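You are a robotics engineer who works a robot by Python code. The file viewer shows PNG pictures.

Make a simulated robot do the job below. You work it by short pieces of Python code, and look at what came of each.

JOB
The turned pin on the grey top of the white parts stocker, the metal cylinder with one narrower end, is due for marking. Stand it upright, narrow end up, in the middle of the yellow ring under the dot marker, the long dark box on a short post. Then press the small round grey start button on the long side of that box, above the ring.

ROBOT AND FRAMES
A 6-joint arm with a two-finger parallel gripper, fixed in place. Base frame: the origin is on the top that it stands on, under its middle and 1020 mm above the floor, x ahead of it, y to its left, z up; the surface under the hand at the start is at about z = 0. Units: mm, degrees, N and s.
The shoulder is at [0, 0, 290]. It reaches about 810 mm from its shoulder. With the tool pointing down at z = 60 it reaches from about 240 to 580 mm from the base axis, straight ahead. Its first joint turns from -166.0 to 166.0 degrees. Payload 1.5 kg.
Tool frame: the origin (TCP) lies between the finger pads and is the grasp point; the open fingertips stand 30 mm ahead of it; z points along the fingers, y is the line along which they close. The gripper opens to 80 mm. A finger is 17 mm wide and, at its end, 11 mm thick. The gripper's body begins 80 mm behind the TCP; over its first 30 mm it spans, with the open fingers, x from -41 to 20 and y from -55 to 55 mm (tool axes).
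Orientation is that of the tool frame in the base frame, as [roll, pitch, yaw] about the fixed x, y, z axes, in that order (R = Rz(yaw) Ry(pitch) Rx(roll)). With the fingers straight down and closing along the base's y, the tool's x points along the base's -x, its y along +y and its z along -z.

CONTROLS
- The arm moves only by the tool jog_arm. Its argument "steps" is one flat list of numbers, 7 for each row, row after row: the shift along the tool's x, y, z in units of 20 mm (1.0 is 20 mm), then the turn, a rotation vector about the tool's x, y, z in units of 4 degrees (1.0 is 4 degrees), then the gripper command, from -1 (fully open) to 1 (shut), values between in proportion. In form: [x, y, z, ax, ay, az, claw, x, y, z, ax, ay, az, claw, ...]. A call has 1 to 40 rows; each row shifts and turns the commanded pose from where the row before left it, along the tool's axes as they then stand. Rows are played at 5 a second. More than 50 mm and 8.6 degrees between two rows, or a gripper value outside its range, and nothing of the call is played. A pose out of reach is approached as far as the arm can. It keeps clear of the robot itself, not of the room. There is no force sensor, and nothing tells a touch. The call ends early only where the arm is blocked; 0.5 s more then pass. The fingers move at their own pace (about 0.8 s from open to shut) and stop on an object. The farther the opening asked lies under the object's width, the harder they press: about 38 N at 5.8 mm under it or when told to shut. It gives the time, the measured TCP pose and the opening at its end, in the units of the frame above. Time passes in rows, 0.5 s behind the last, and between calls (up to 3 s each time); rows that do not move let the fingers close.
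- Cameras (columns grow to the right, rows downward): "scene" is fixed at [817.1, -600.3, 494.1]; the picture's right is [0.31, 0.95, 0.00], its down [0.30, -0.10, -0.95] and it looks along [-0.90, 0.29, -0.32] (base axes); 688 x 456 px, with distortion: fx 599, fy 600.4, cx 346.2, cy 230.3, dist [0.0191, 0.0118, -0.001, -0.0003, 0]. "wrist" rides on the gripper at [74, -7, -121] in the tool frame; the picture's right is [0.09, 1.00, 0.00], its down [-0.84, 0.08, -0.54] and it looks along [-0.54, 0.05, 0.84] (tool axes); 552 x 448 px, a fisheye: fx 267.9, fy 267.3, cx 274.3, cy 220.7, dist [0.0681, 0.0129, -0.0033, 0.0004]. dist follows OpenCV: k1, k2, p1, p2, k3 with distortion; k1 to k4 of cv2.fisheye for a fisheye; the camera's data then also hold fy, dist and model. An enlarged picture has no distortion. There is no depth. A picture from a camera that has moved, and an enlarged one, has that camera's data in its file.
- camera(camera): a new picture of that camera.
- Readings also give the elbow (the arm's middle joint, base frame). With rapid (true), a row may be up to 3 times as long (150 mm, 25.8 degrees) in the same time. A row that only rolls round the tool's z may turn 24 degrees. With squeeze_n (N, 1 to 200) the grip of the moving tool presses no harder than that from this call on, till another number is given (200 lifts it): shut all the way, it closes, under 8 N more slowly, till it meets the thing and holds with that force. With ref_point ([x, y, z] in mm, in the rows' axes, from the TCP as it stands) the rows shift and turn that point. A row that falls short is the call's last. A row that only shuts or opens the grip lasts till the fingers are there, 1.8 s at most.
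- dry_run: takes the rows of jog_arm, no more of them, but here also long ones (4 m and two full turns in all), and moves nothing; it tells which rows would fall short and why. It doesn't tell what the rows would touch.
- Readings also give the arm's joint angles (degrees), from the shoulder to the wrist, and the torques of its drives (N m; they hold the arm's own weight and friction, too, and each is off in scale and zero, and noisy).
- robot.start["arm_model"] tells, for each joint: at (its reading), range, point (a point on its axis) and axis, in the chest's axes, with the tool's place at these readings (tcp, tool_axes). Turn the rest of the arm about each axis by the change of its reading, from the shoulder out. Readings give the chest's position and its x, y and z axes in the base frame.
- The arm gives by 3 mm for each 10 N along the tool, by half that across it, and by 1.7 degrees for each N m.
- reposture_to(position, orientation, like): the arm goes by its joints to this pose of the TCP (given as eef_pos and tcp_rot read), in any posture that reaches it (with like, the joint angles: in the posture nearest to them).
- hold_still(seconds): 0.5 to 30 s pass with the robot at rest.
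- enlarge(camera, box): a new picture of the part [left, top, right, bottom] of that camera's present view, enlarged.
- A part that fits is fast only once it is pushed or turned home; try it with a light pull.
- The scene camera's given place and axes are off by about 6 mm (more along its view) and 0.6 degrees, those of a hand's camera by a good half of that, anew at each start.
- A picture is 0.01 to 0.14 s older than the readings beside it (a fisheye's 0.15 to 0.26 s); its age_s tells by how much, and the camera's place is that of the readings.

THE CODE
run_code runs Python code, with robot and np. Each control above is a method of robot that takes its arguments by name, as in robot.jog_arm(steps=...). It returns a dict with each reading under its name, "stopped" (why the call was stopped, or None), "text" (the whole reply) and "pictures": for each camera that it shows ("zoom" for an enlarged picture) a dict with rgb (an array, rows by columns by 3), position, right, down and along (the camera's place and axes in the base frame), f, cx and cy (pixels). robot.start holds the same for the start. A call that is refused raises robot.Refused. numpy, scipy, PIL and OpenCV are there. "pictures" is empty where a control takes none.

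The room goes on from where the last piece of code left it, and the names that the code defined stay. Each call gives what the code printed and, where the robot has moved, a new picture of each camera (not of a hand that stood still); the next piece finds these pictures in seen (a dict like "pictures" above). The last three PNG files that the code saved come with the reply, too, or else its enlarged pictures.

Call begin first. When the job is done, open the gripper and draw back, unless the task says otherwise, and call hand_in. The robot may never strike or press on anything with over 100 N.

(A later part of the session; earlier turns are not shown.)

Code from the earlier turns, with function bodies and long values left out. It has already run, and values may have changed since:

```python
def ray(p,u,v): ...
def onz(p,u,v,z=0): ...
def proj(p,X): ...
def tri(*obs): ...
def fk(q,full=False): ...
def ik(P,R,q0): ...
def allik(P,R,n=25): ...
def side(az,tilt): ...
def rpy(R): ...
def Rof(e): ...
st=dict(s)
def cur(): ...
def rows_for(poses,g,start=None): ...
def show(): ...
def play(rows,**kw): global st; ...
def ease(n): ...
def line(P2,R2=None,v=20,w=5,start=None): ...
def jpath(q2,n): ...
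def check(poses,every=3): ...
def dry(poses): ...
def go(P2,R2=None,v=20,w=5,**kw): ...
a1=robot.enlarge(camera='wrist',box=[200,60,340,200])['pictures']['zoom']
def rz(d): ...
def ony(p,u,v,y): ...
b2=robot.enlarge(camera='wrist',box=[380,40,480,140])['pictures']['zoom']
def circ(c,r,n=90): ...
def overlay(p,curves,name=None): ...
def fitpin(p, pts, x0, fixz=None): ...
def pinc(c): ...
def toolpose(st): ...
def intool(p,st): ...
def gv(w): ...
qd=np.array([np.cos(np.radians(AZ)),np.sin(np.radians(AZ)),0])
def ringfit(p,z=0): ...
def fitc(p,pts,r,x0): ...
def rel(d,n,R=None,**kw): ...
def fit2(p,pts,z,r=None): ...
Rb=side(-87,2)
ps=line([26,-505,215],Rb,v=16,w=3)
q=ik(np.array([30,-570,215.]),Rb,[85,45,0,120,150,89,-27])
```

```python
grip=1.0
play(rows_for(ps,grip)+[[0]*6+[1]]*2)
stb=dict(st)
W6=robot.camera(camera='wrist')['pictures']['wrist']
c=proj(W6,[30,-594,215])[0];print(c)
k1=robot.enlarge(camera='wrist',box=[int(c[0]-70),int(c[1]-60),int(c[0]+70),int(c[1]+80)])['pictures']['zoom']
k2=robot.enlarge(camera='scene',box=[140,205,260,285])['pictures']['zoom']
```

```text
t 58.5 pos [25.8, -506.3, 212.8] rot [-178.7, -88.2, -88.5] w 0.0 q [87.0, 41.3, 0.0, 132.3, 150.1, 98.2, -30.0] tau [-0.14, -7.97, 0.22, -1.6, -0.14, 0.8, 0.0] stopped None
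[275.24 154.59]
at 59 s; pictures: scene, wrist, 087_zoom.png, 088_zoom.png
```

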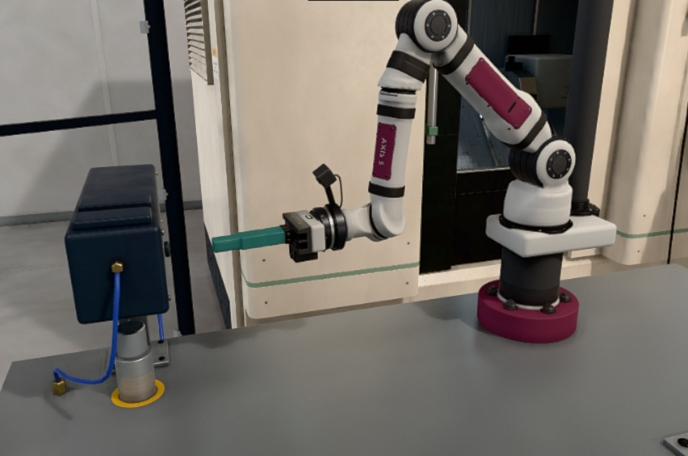

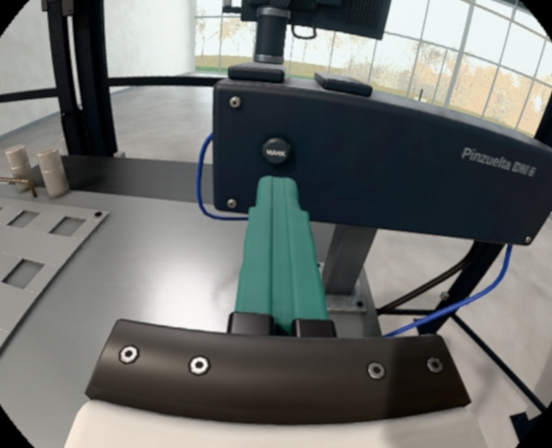

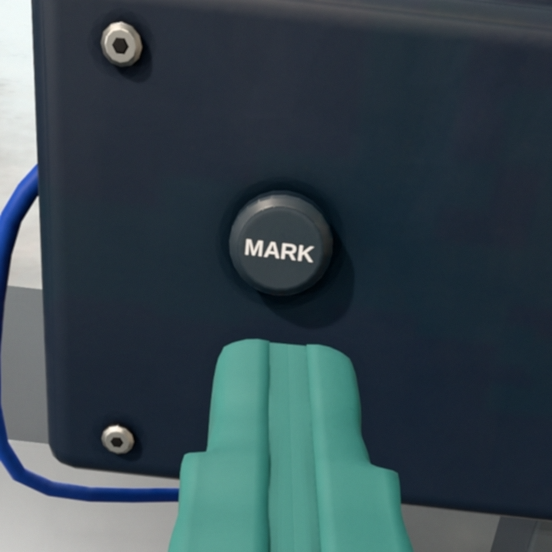

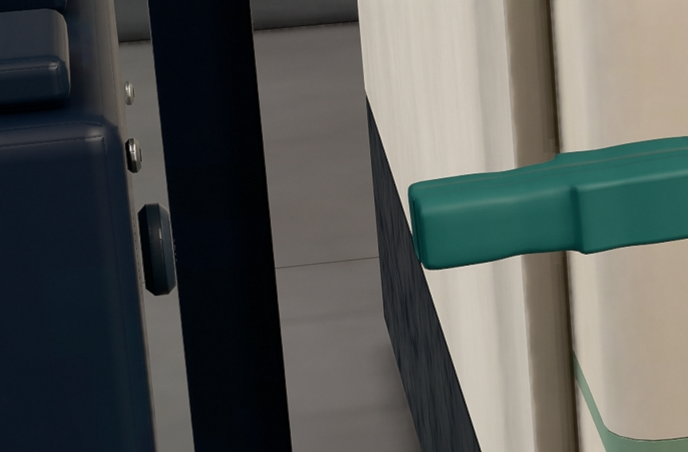

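```python
B=tri((k1,279,251),(k2,173,249));print('button face',B)
print('fingertip top edge',tri((k1,289,344),(k2,411,184)))
P,R=cur();print('nominal tip top edge',P+R@[8.5,0,30],'tip',P+R@[0,0,30])
print('wrist only',tri((k1,279,251),(b2,184,391),(a1,273,295)))
print('screw',tri((k1,121,45),(k2,139,155)))
print('dia',np.linalg.norm(ony(k1,229,243,-597)-ony(k1,333,245,-597)))
```

```text
button face (array([  29.82, -593.32,  215.66]), [0.8, 0.8])
fingertip top edge (array([  25.35, -536.38,  222.63]), [0.9, 0.9])
nominal tip top edge [  27.27 -536.52  220.35] tip [  27.27 -536.25  211.86]
wrist only (array([  29.08, -588.77,  217.65]), [0.6, 1.2, 1.7])
screw (array([  65.52, -598.92,  251.86]), [1.4, 1.4])
dia 22.870187069027573
at 59 s; pictures: none, as the robot has not moved
```

```python
rel([4.3,-49,1.8],8,R=Rb)
k3=robot.enlarge(camera='wrist',box=[210,100,350,240])['pictures']['zoom']
k4=robot.enlarge(camera='scene',box=[140,205,260,285])['pictures']['zoom']
```

```text
t 60.4 pos [30.9, -554.9, 216.1] rot [-178.7, -88.3, -88.5] w 0.0 q [86.7, 43.8, 0.0, 121.2, 155.0, 87.1, -25.5] tau [-0.13, -9.25, 0.2, -1.92, -0.07, 0.72, 0.05] stopped None
at 60 s; pictures: scene, wrist, 091_zoom.png, 092_zoom.png
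```

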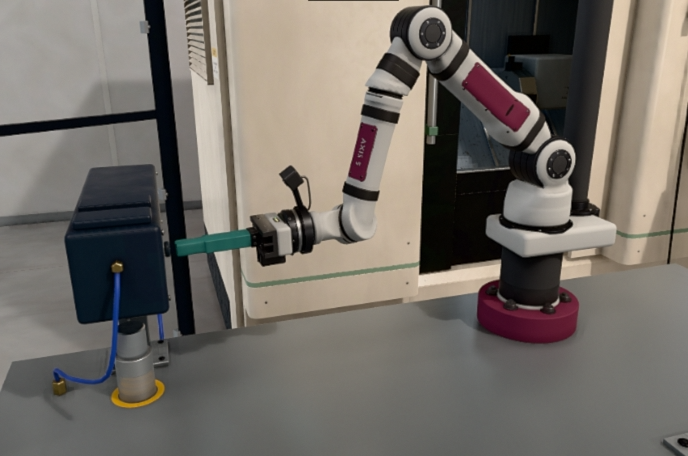

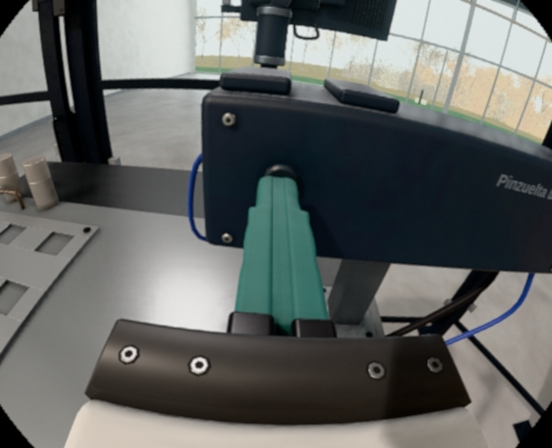

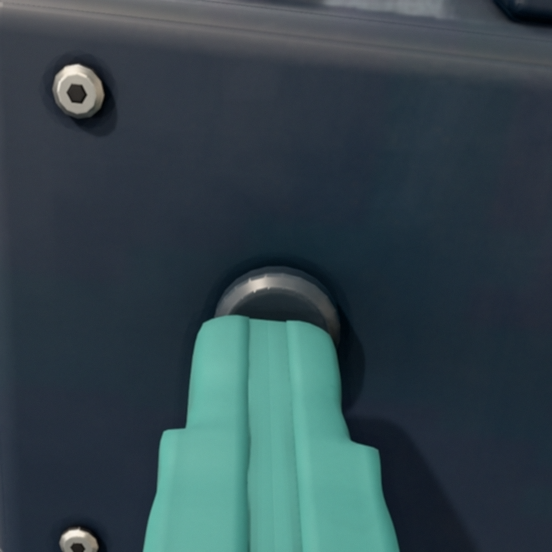

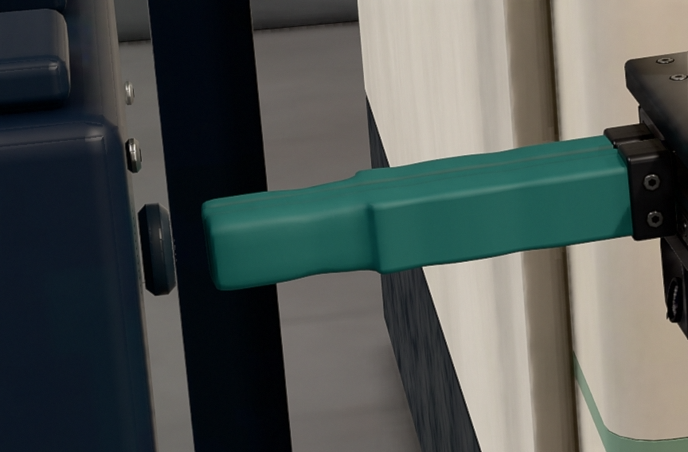

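```python
rel([-1.0,-7,-0.8],3,R=Rb)
rel([0,-5,0],4,R=Rb)
k5=robot.enlarge(camera='scene',box=[140,205,260,285])['pictures']['zoom']
k6=robot.enlarge(camera='scene',box=[85,310,235,415])['pictures']['zoom']
```

```text
t 61.5 pos [28.7, -559.6, 214.8] rot [-178.9, -88.2, -88.3] w 0.0 q [87.0, 44.5, 0.0, 119.6, 155.2, 85.9, -25.0] tau [-0.42, -8.9, 0.28, -2.26, 0.02, 0.73, 0.02] stopped None
t 62.6 pos [28.3, -565.6, 214.6] rot [-178.4, -88.3, -88.9] w 0.0 q [86.9, 44.9, 0.0, 118.7, 155.6, 85.3, -24.8] tau [-0.23, -8.84, 0.2, -4.32, -0.11, 0.51, 0.03] stopped None
at 63 s; pictures: scene, wrist, 096_zoom.png, 097_zoom.png
```

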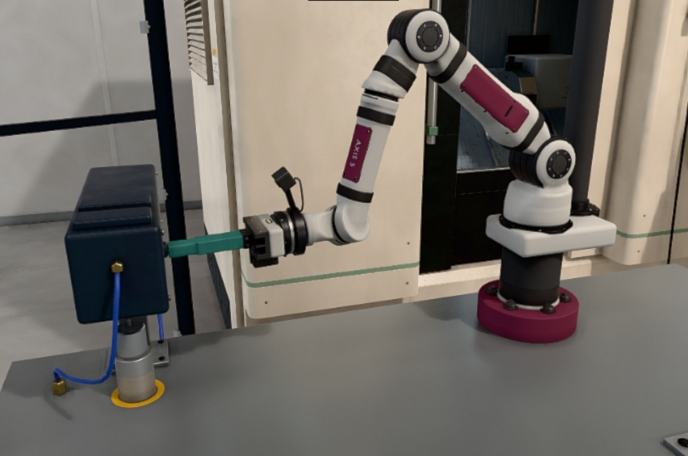

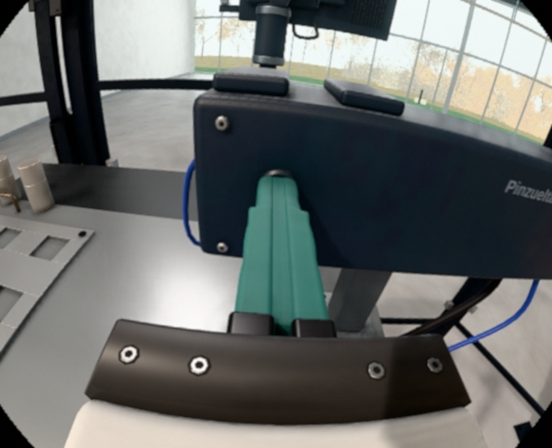

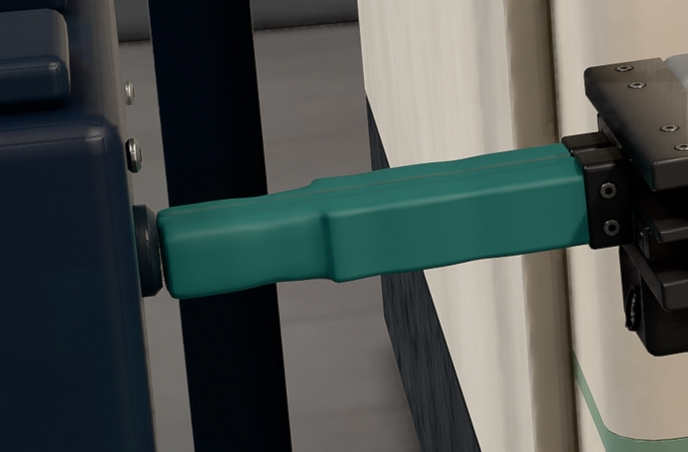

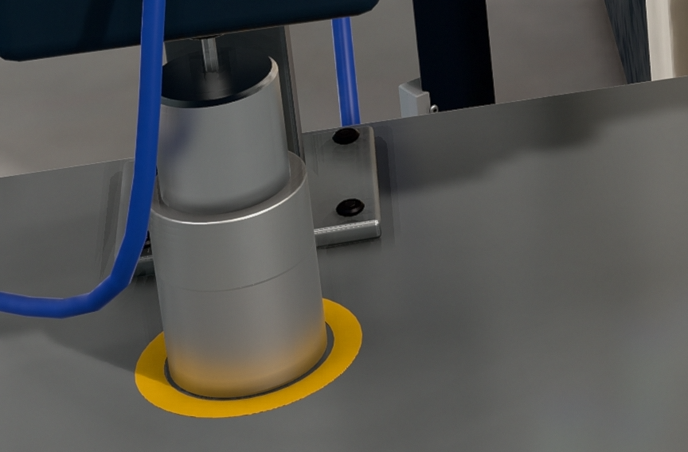

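```python
rel([-2,65,0],7,R=Rb)
m1=robot.enlarge(camera='scene',box=[95,300,185,360])['pictures']['zoom']
st=robot.hold_still(seconds=8)
m2=robot.enlarge(camera='scene',box=[95,300,185,360])['pictures']['zoom']
m3=robot.enlarge(camera='scene',box=[140,205,260,285])['pictures']['zoom']
```

```text
t 64.3 pos [27.0, -501.1, 214.1] rot [-178.6, -88.2, -88.7] w 0.0 q [86.6, 41.0, 0.0, 133.3, 150.1, 99.1, -30.4] tau [-0.29, -7.82, 0.19, -1.5, -0.07, 0.74, -0.01] stopped None
at 72 s; pictures: scene, wrist, 100_zoom.png, 102_zoom.png, 103_zoom.png
```

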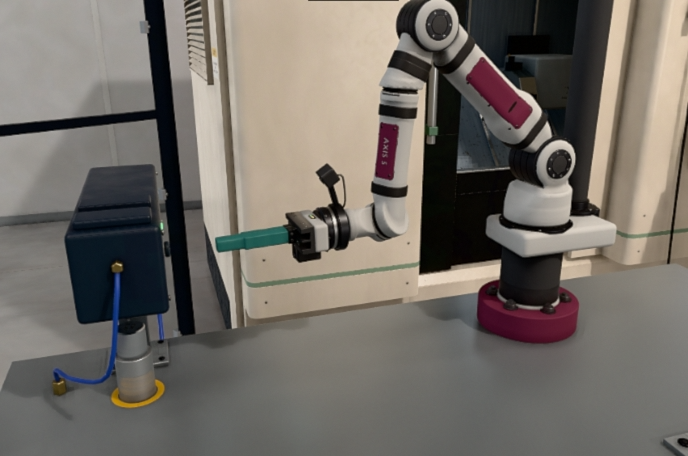

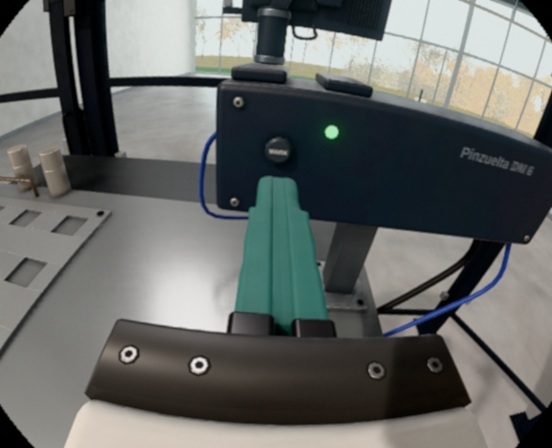

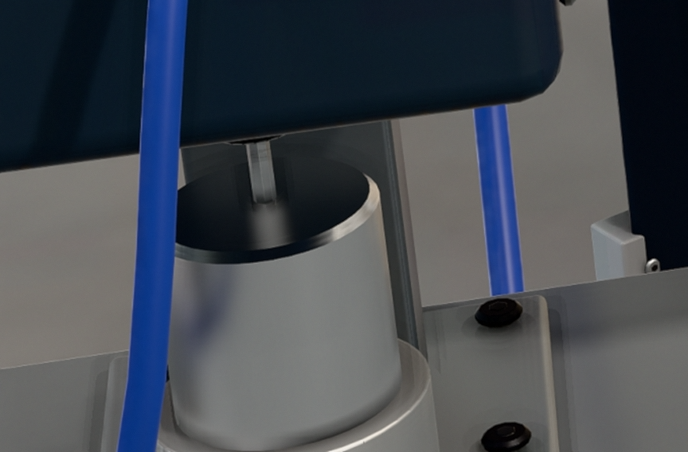

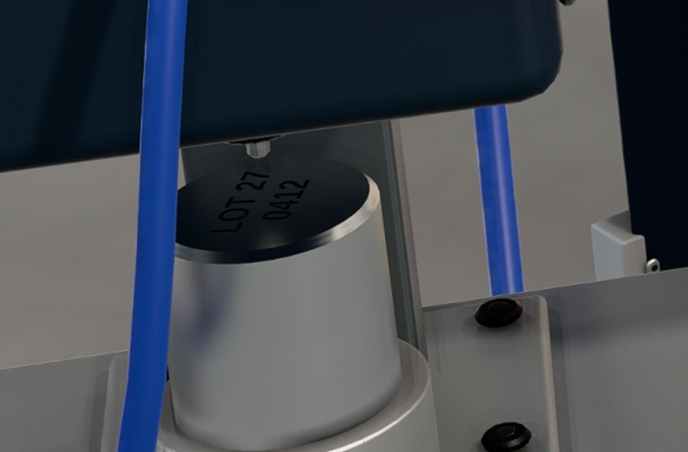

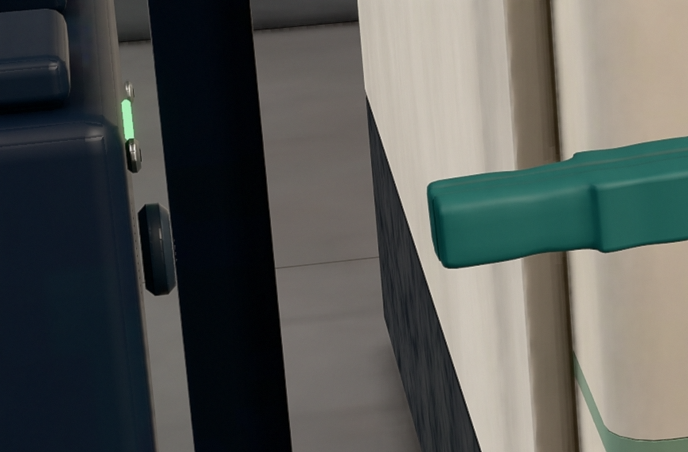

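```python
grip=-1.0
ps=line([15,-445,300],side(-80,20),v=14,w=3);check(ps,5)
play(rows_for(ps,grip)+[[0]*6+[-1]]*2)
n1=robot.enlarge(camera='scene',box=[100,365,180,418])['pictures']['zoom']
```

```text
0 [  26.14 -499.35  216.59] q [ 87.26  39.84   0.   134.07 149.74  97.89 -29.83] e0.0 wrist [  13.93 -274.87  225.88] cam [  26.72 -381.3   295.53]
5 [  20.03 -469.54  262.33] q [ 91.59  19.46   0.   140.88 151.43  68.73 -15.83] e0.0 wrist [  -6.15 -251.05  309.26] cam [  15.07 -366.49  359.91]
10 [  15. -445.  300.] q [ 95.44   3.86   0.   140.57 144.1   42.24   4.21] e0.0 wrist [ -21.7  -236.78  376.96] cam [   6.54 -356.73  410.92]
t 75.0 pos [15.9, -444.3, 300.3] rot [-179.6, -70.0, -80.4] w 80.0 q [95.1, 4.0, 0.0, 140.5, 144.9, 42.4, 3.7] tau [-0.29, -4.79, 0.29, -3.32, 0.1, 0.84, 0.01] stopped None
at 75 s; pictures: scene, wrist, 106_zoom.png
```

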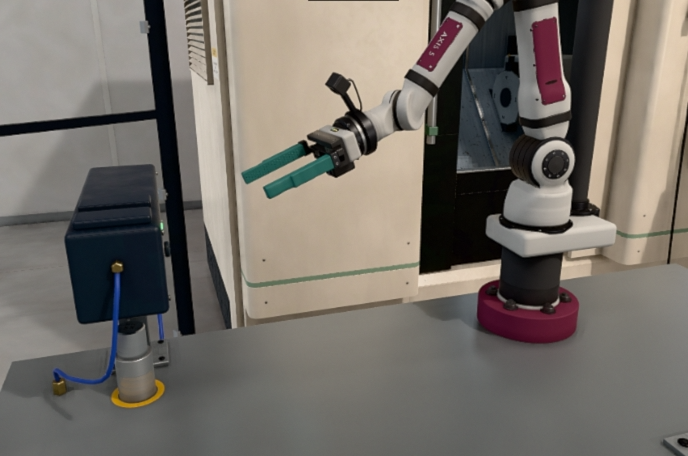

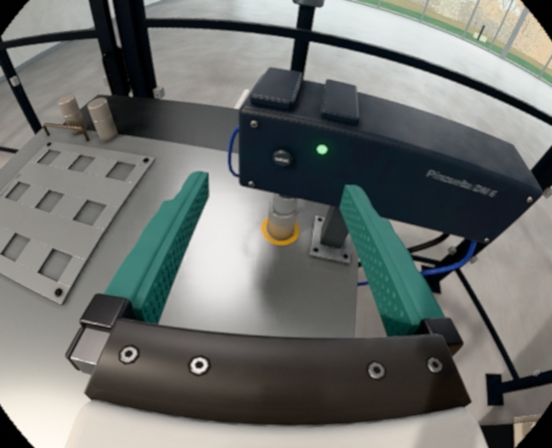

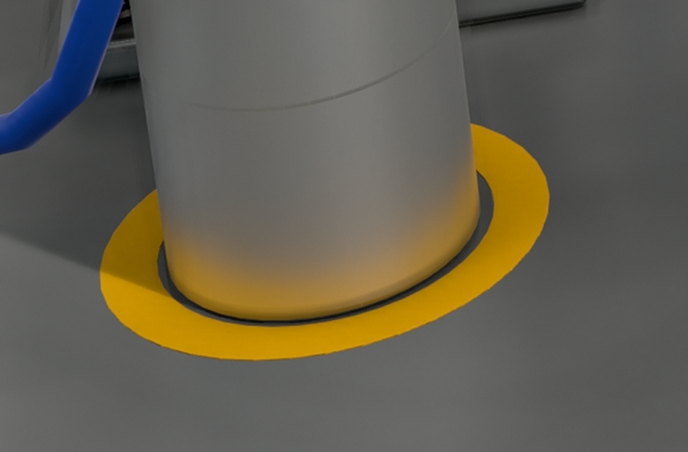

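Request:
hand_in()

```text
Handed in.
```

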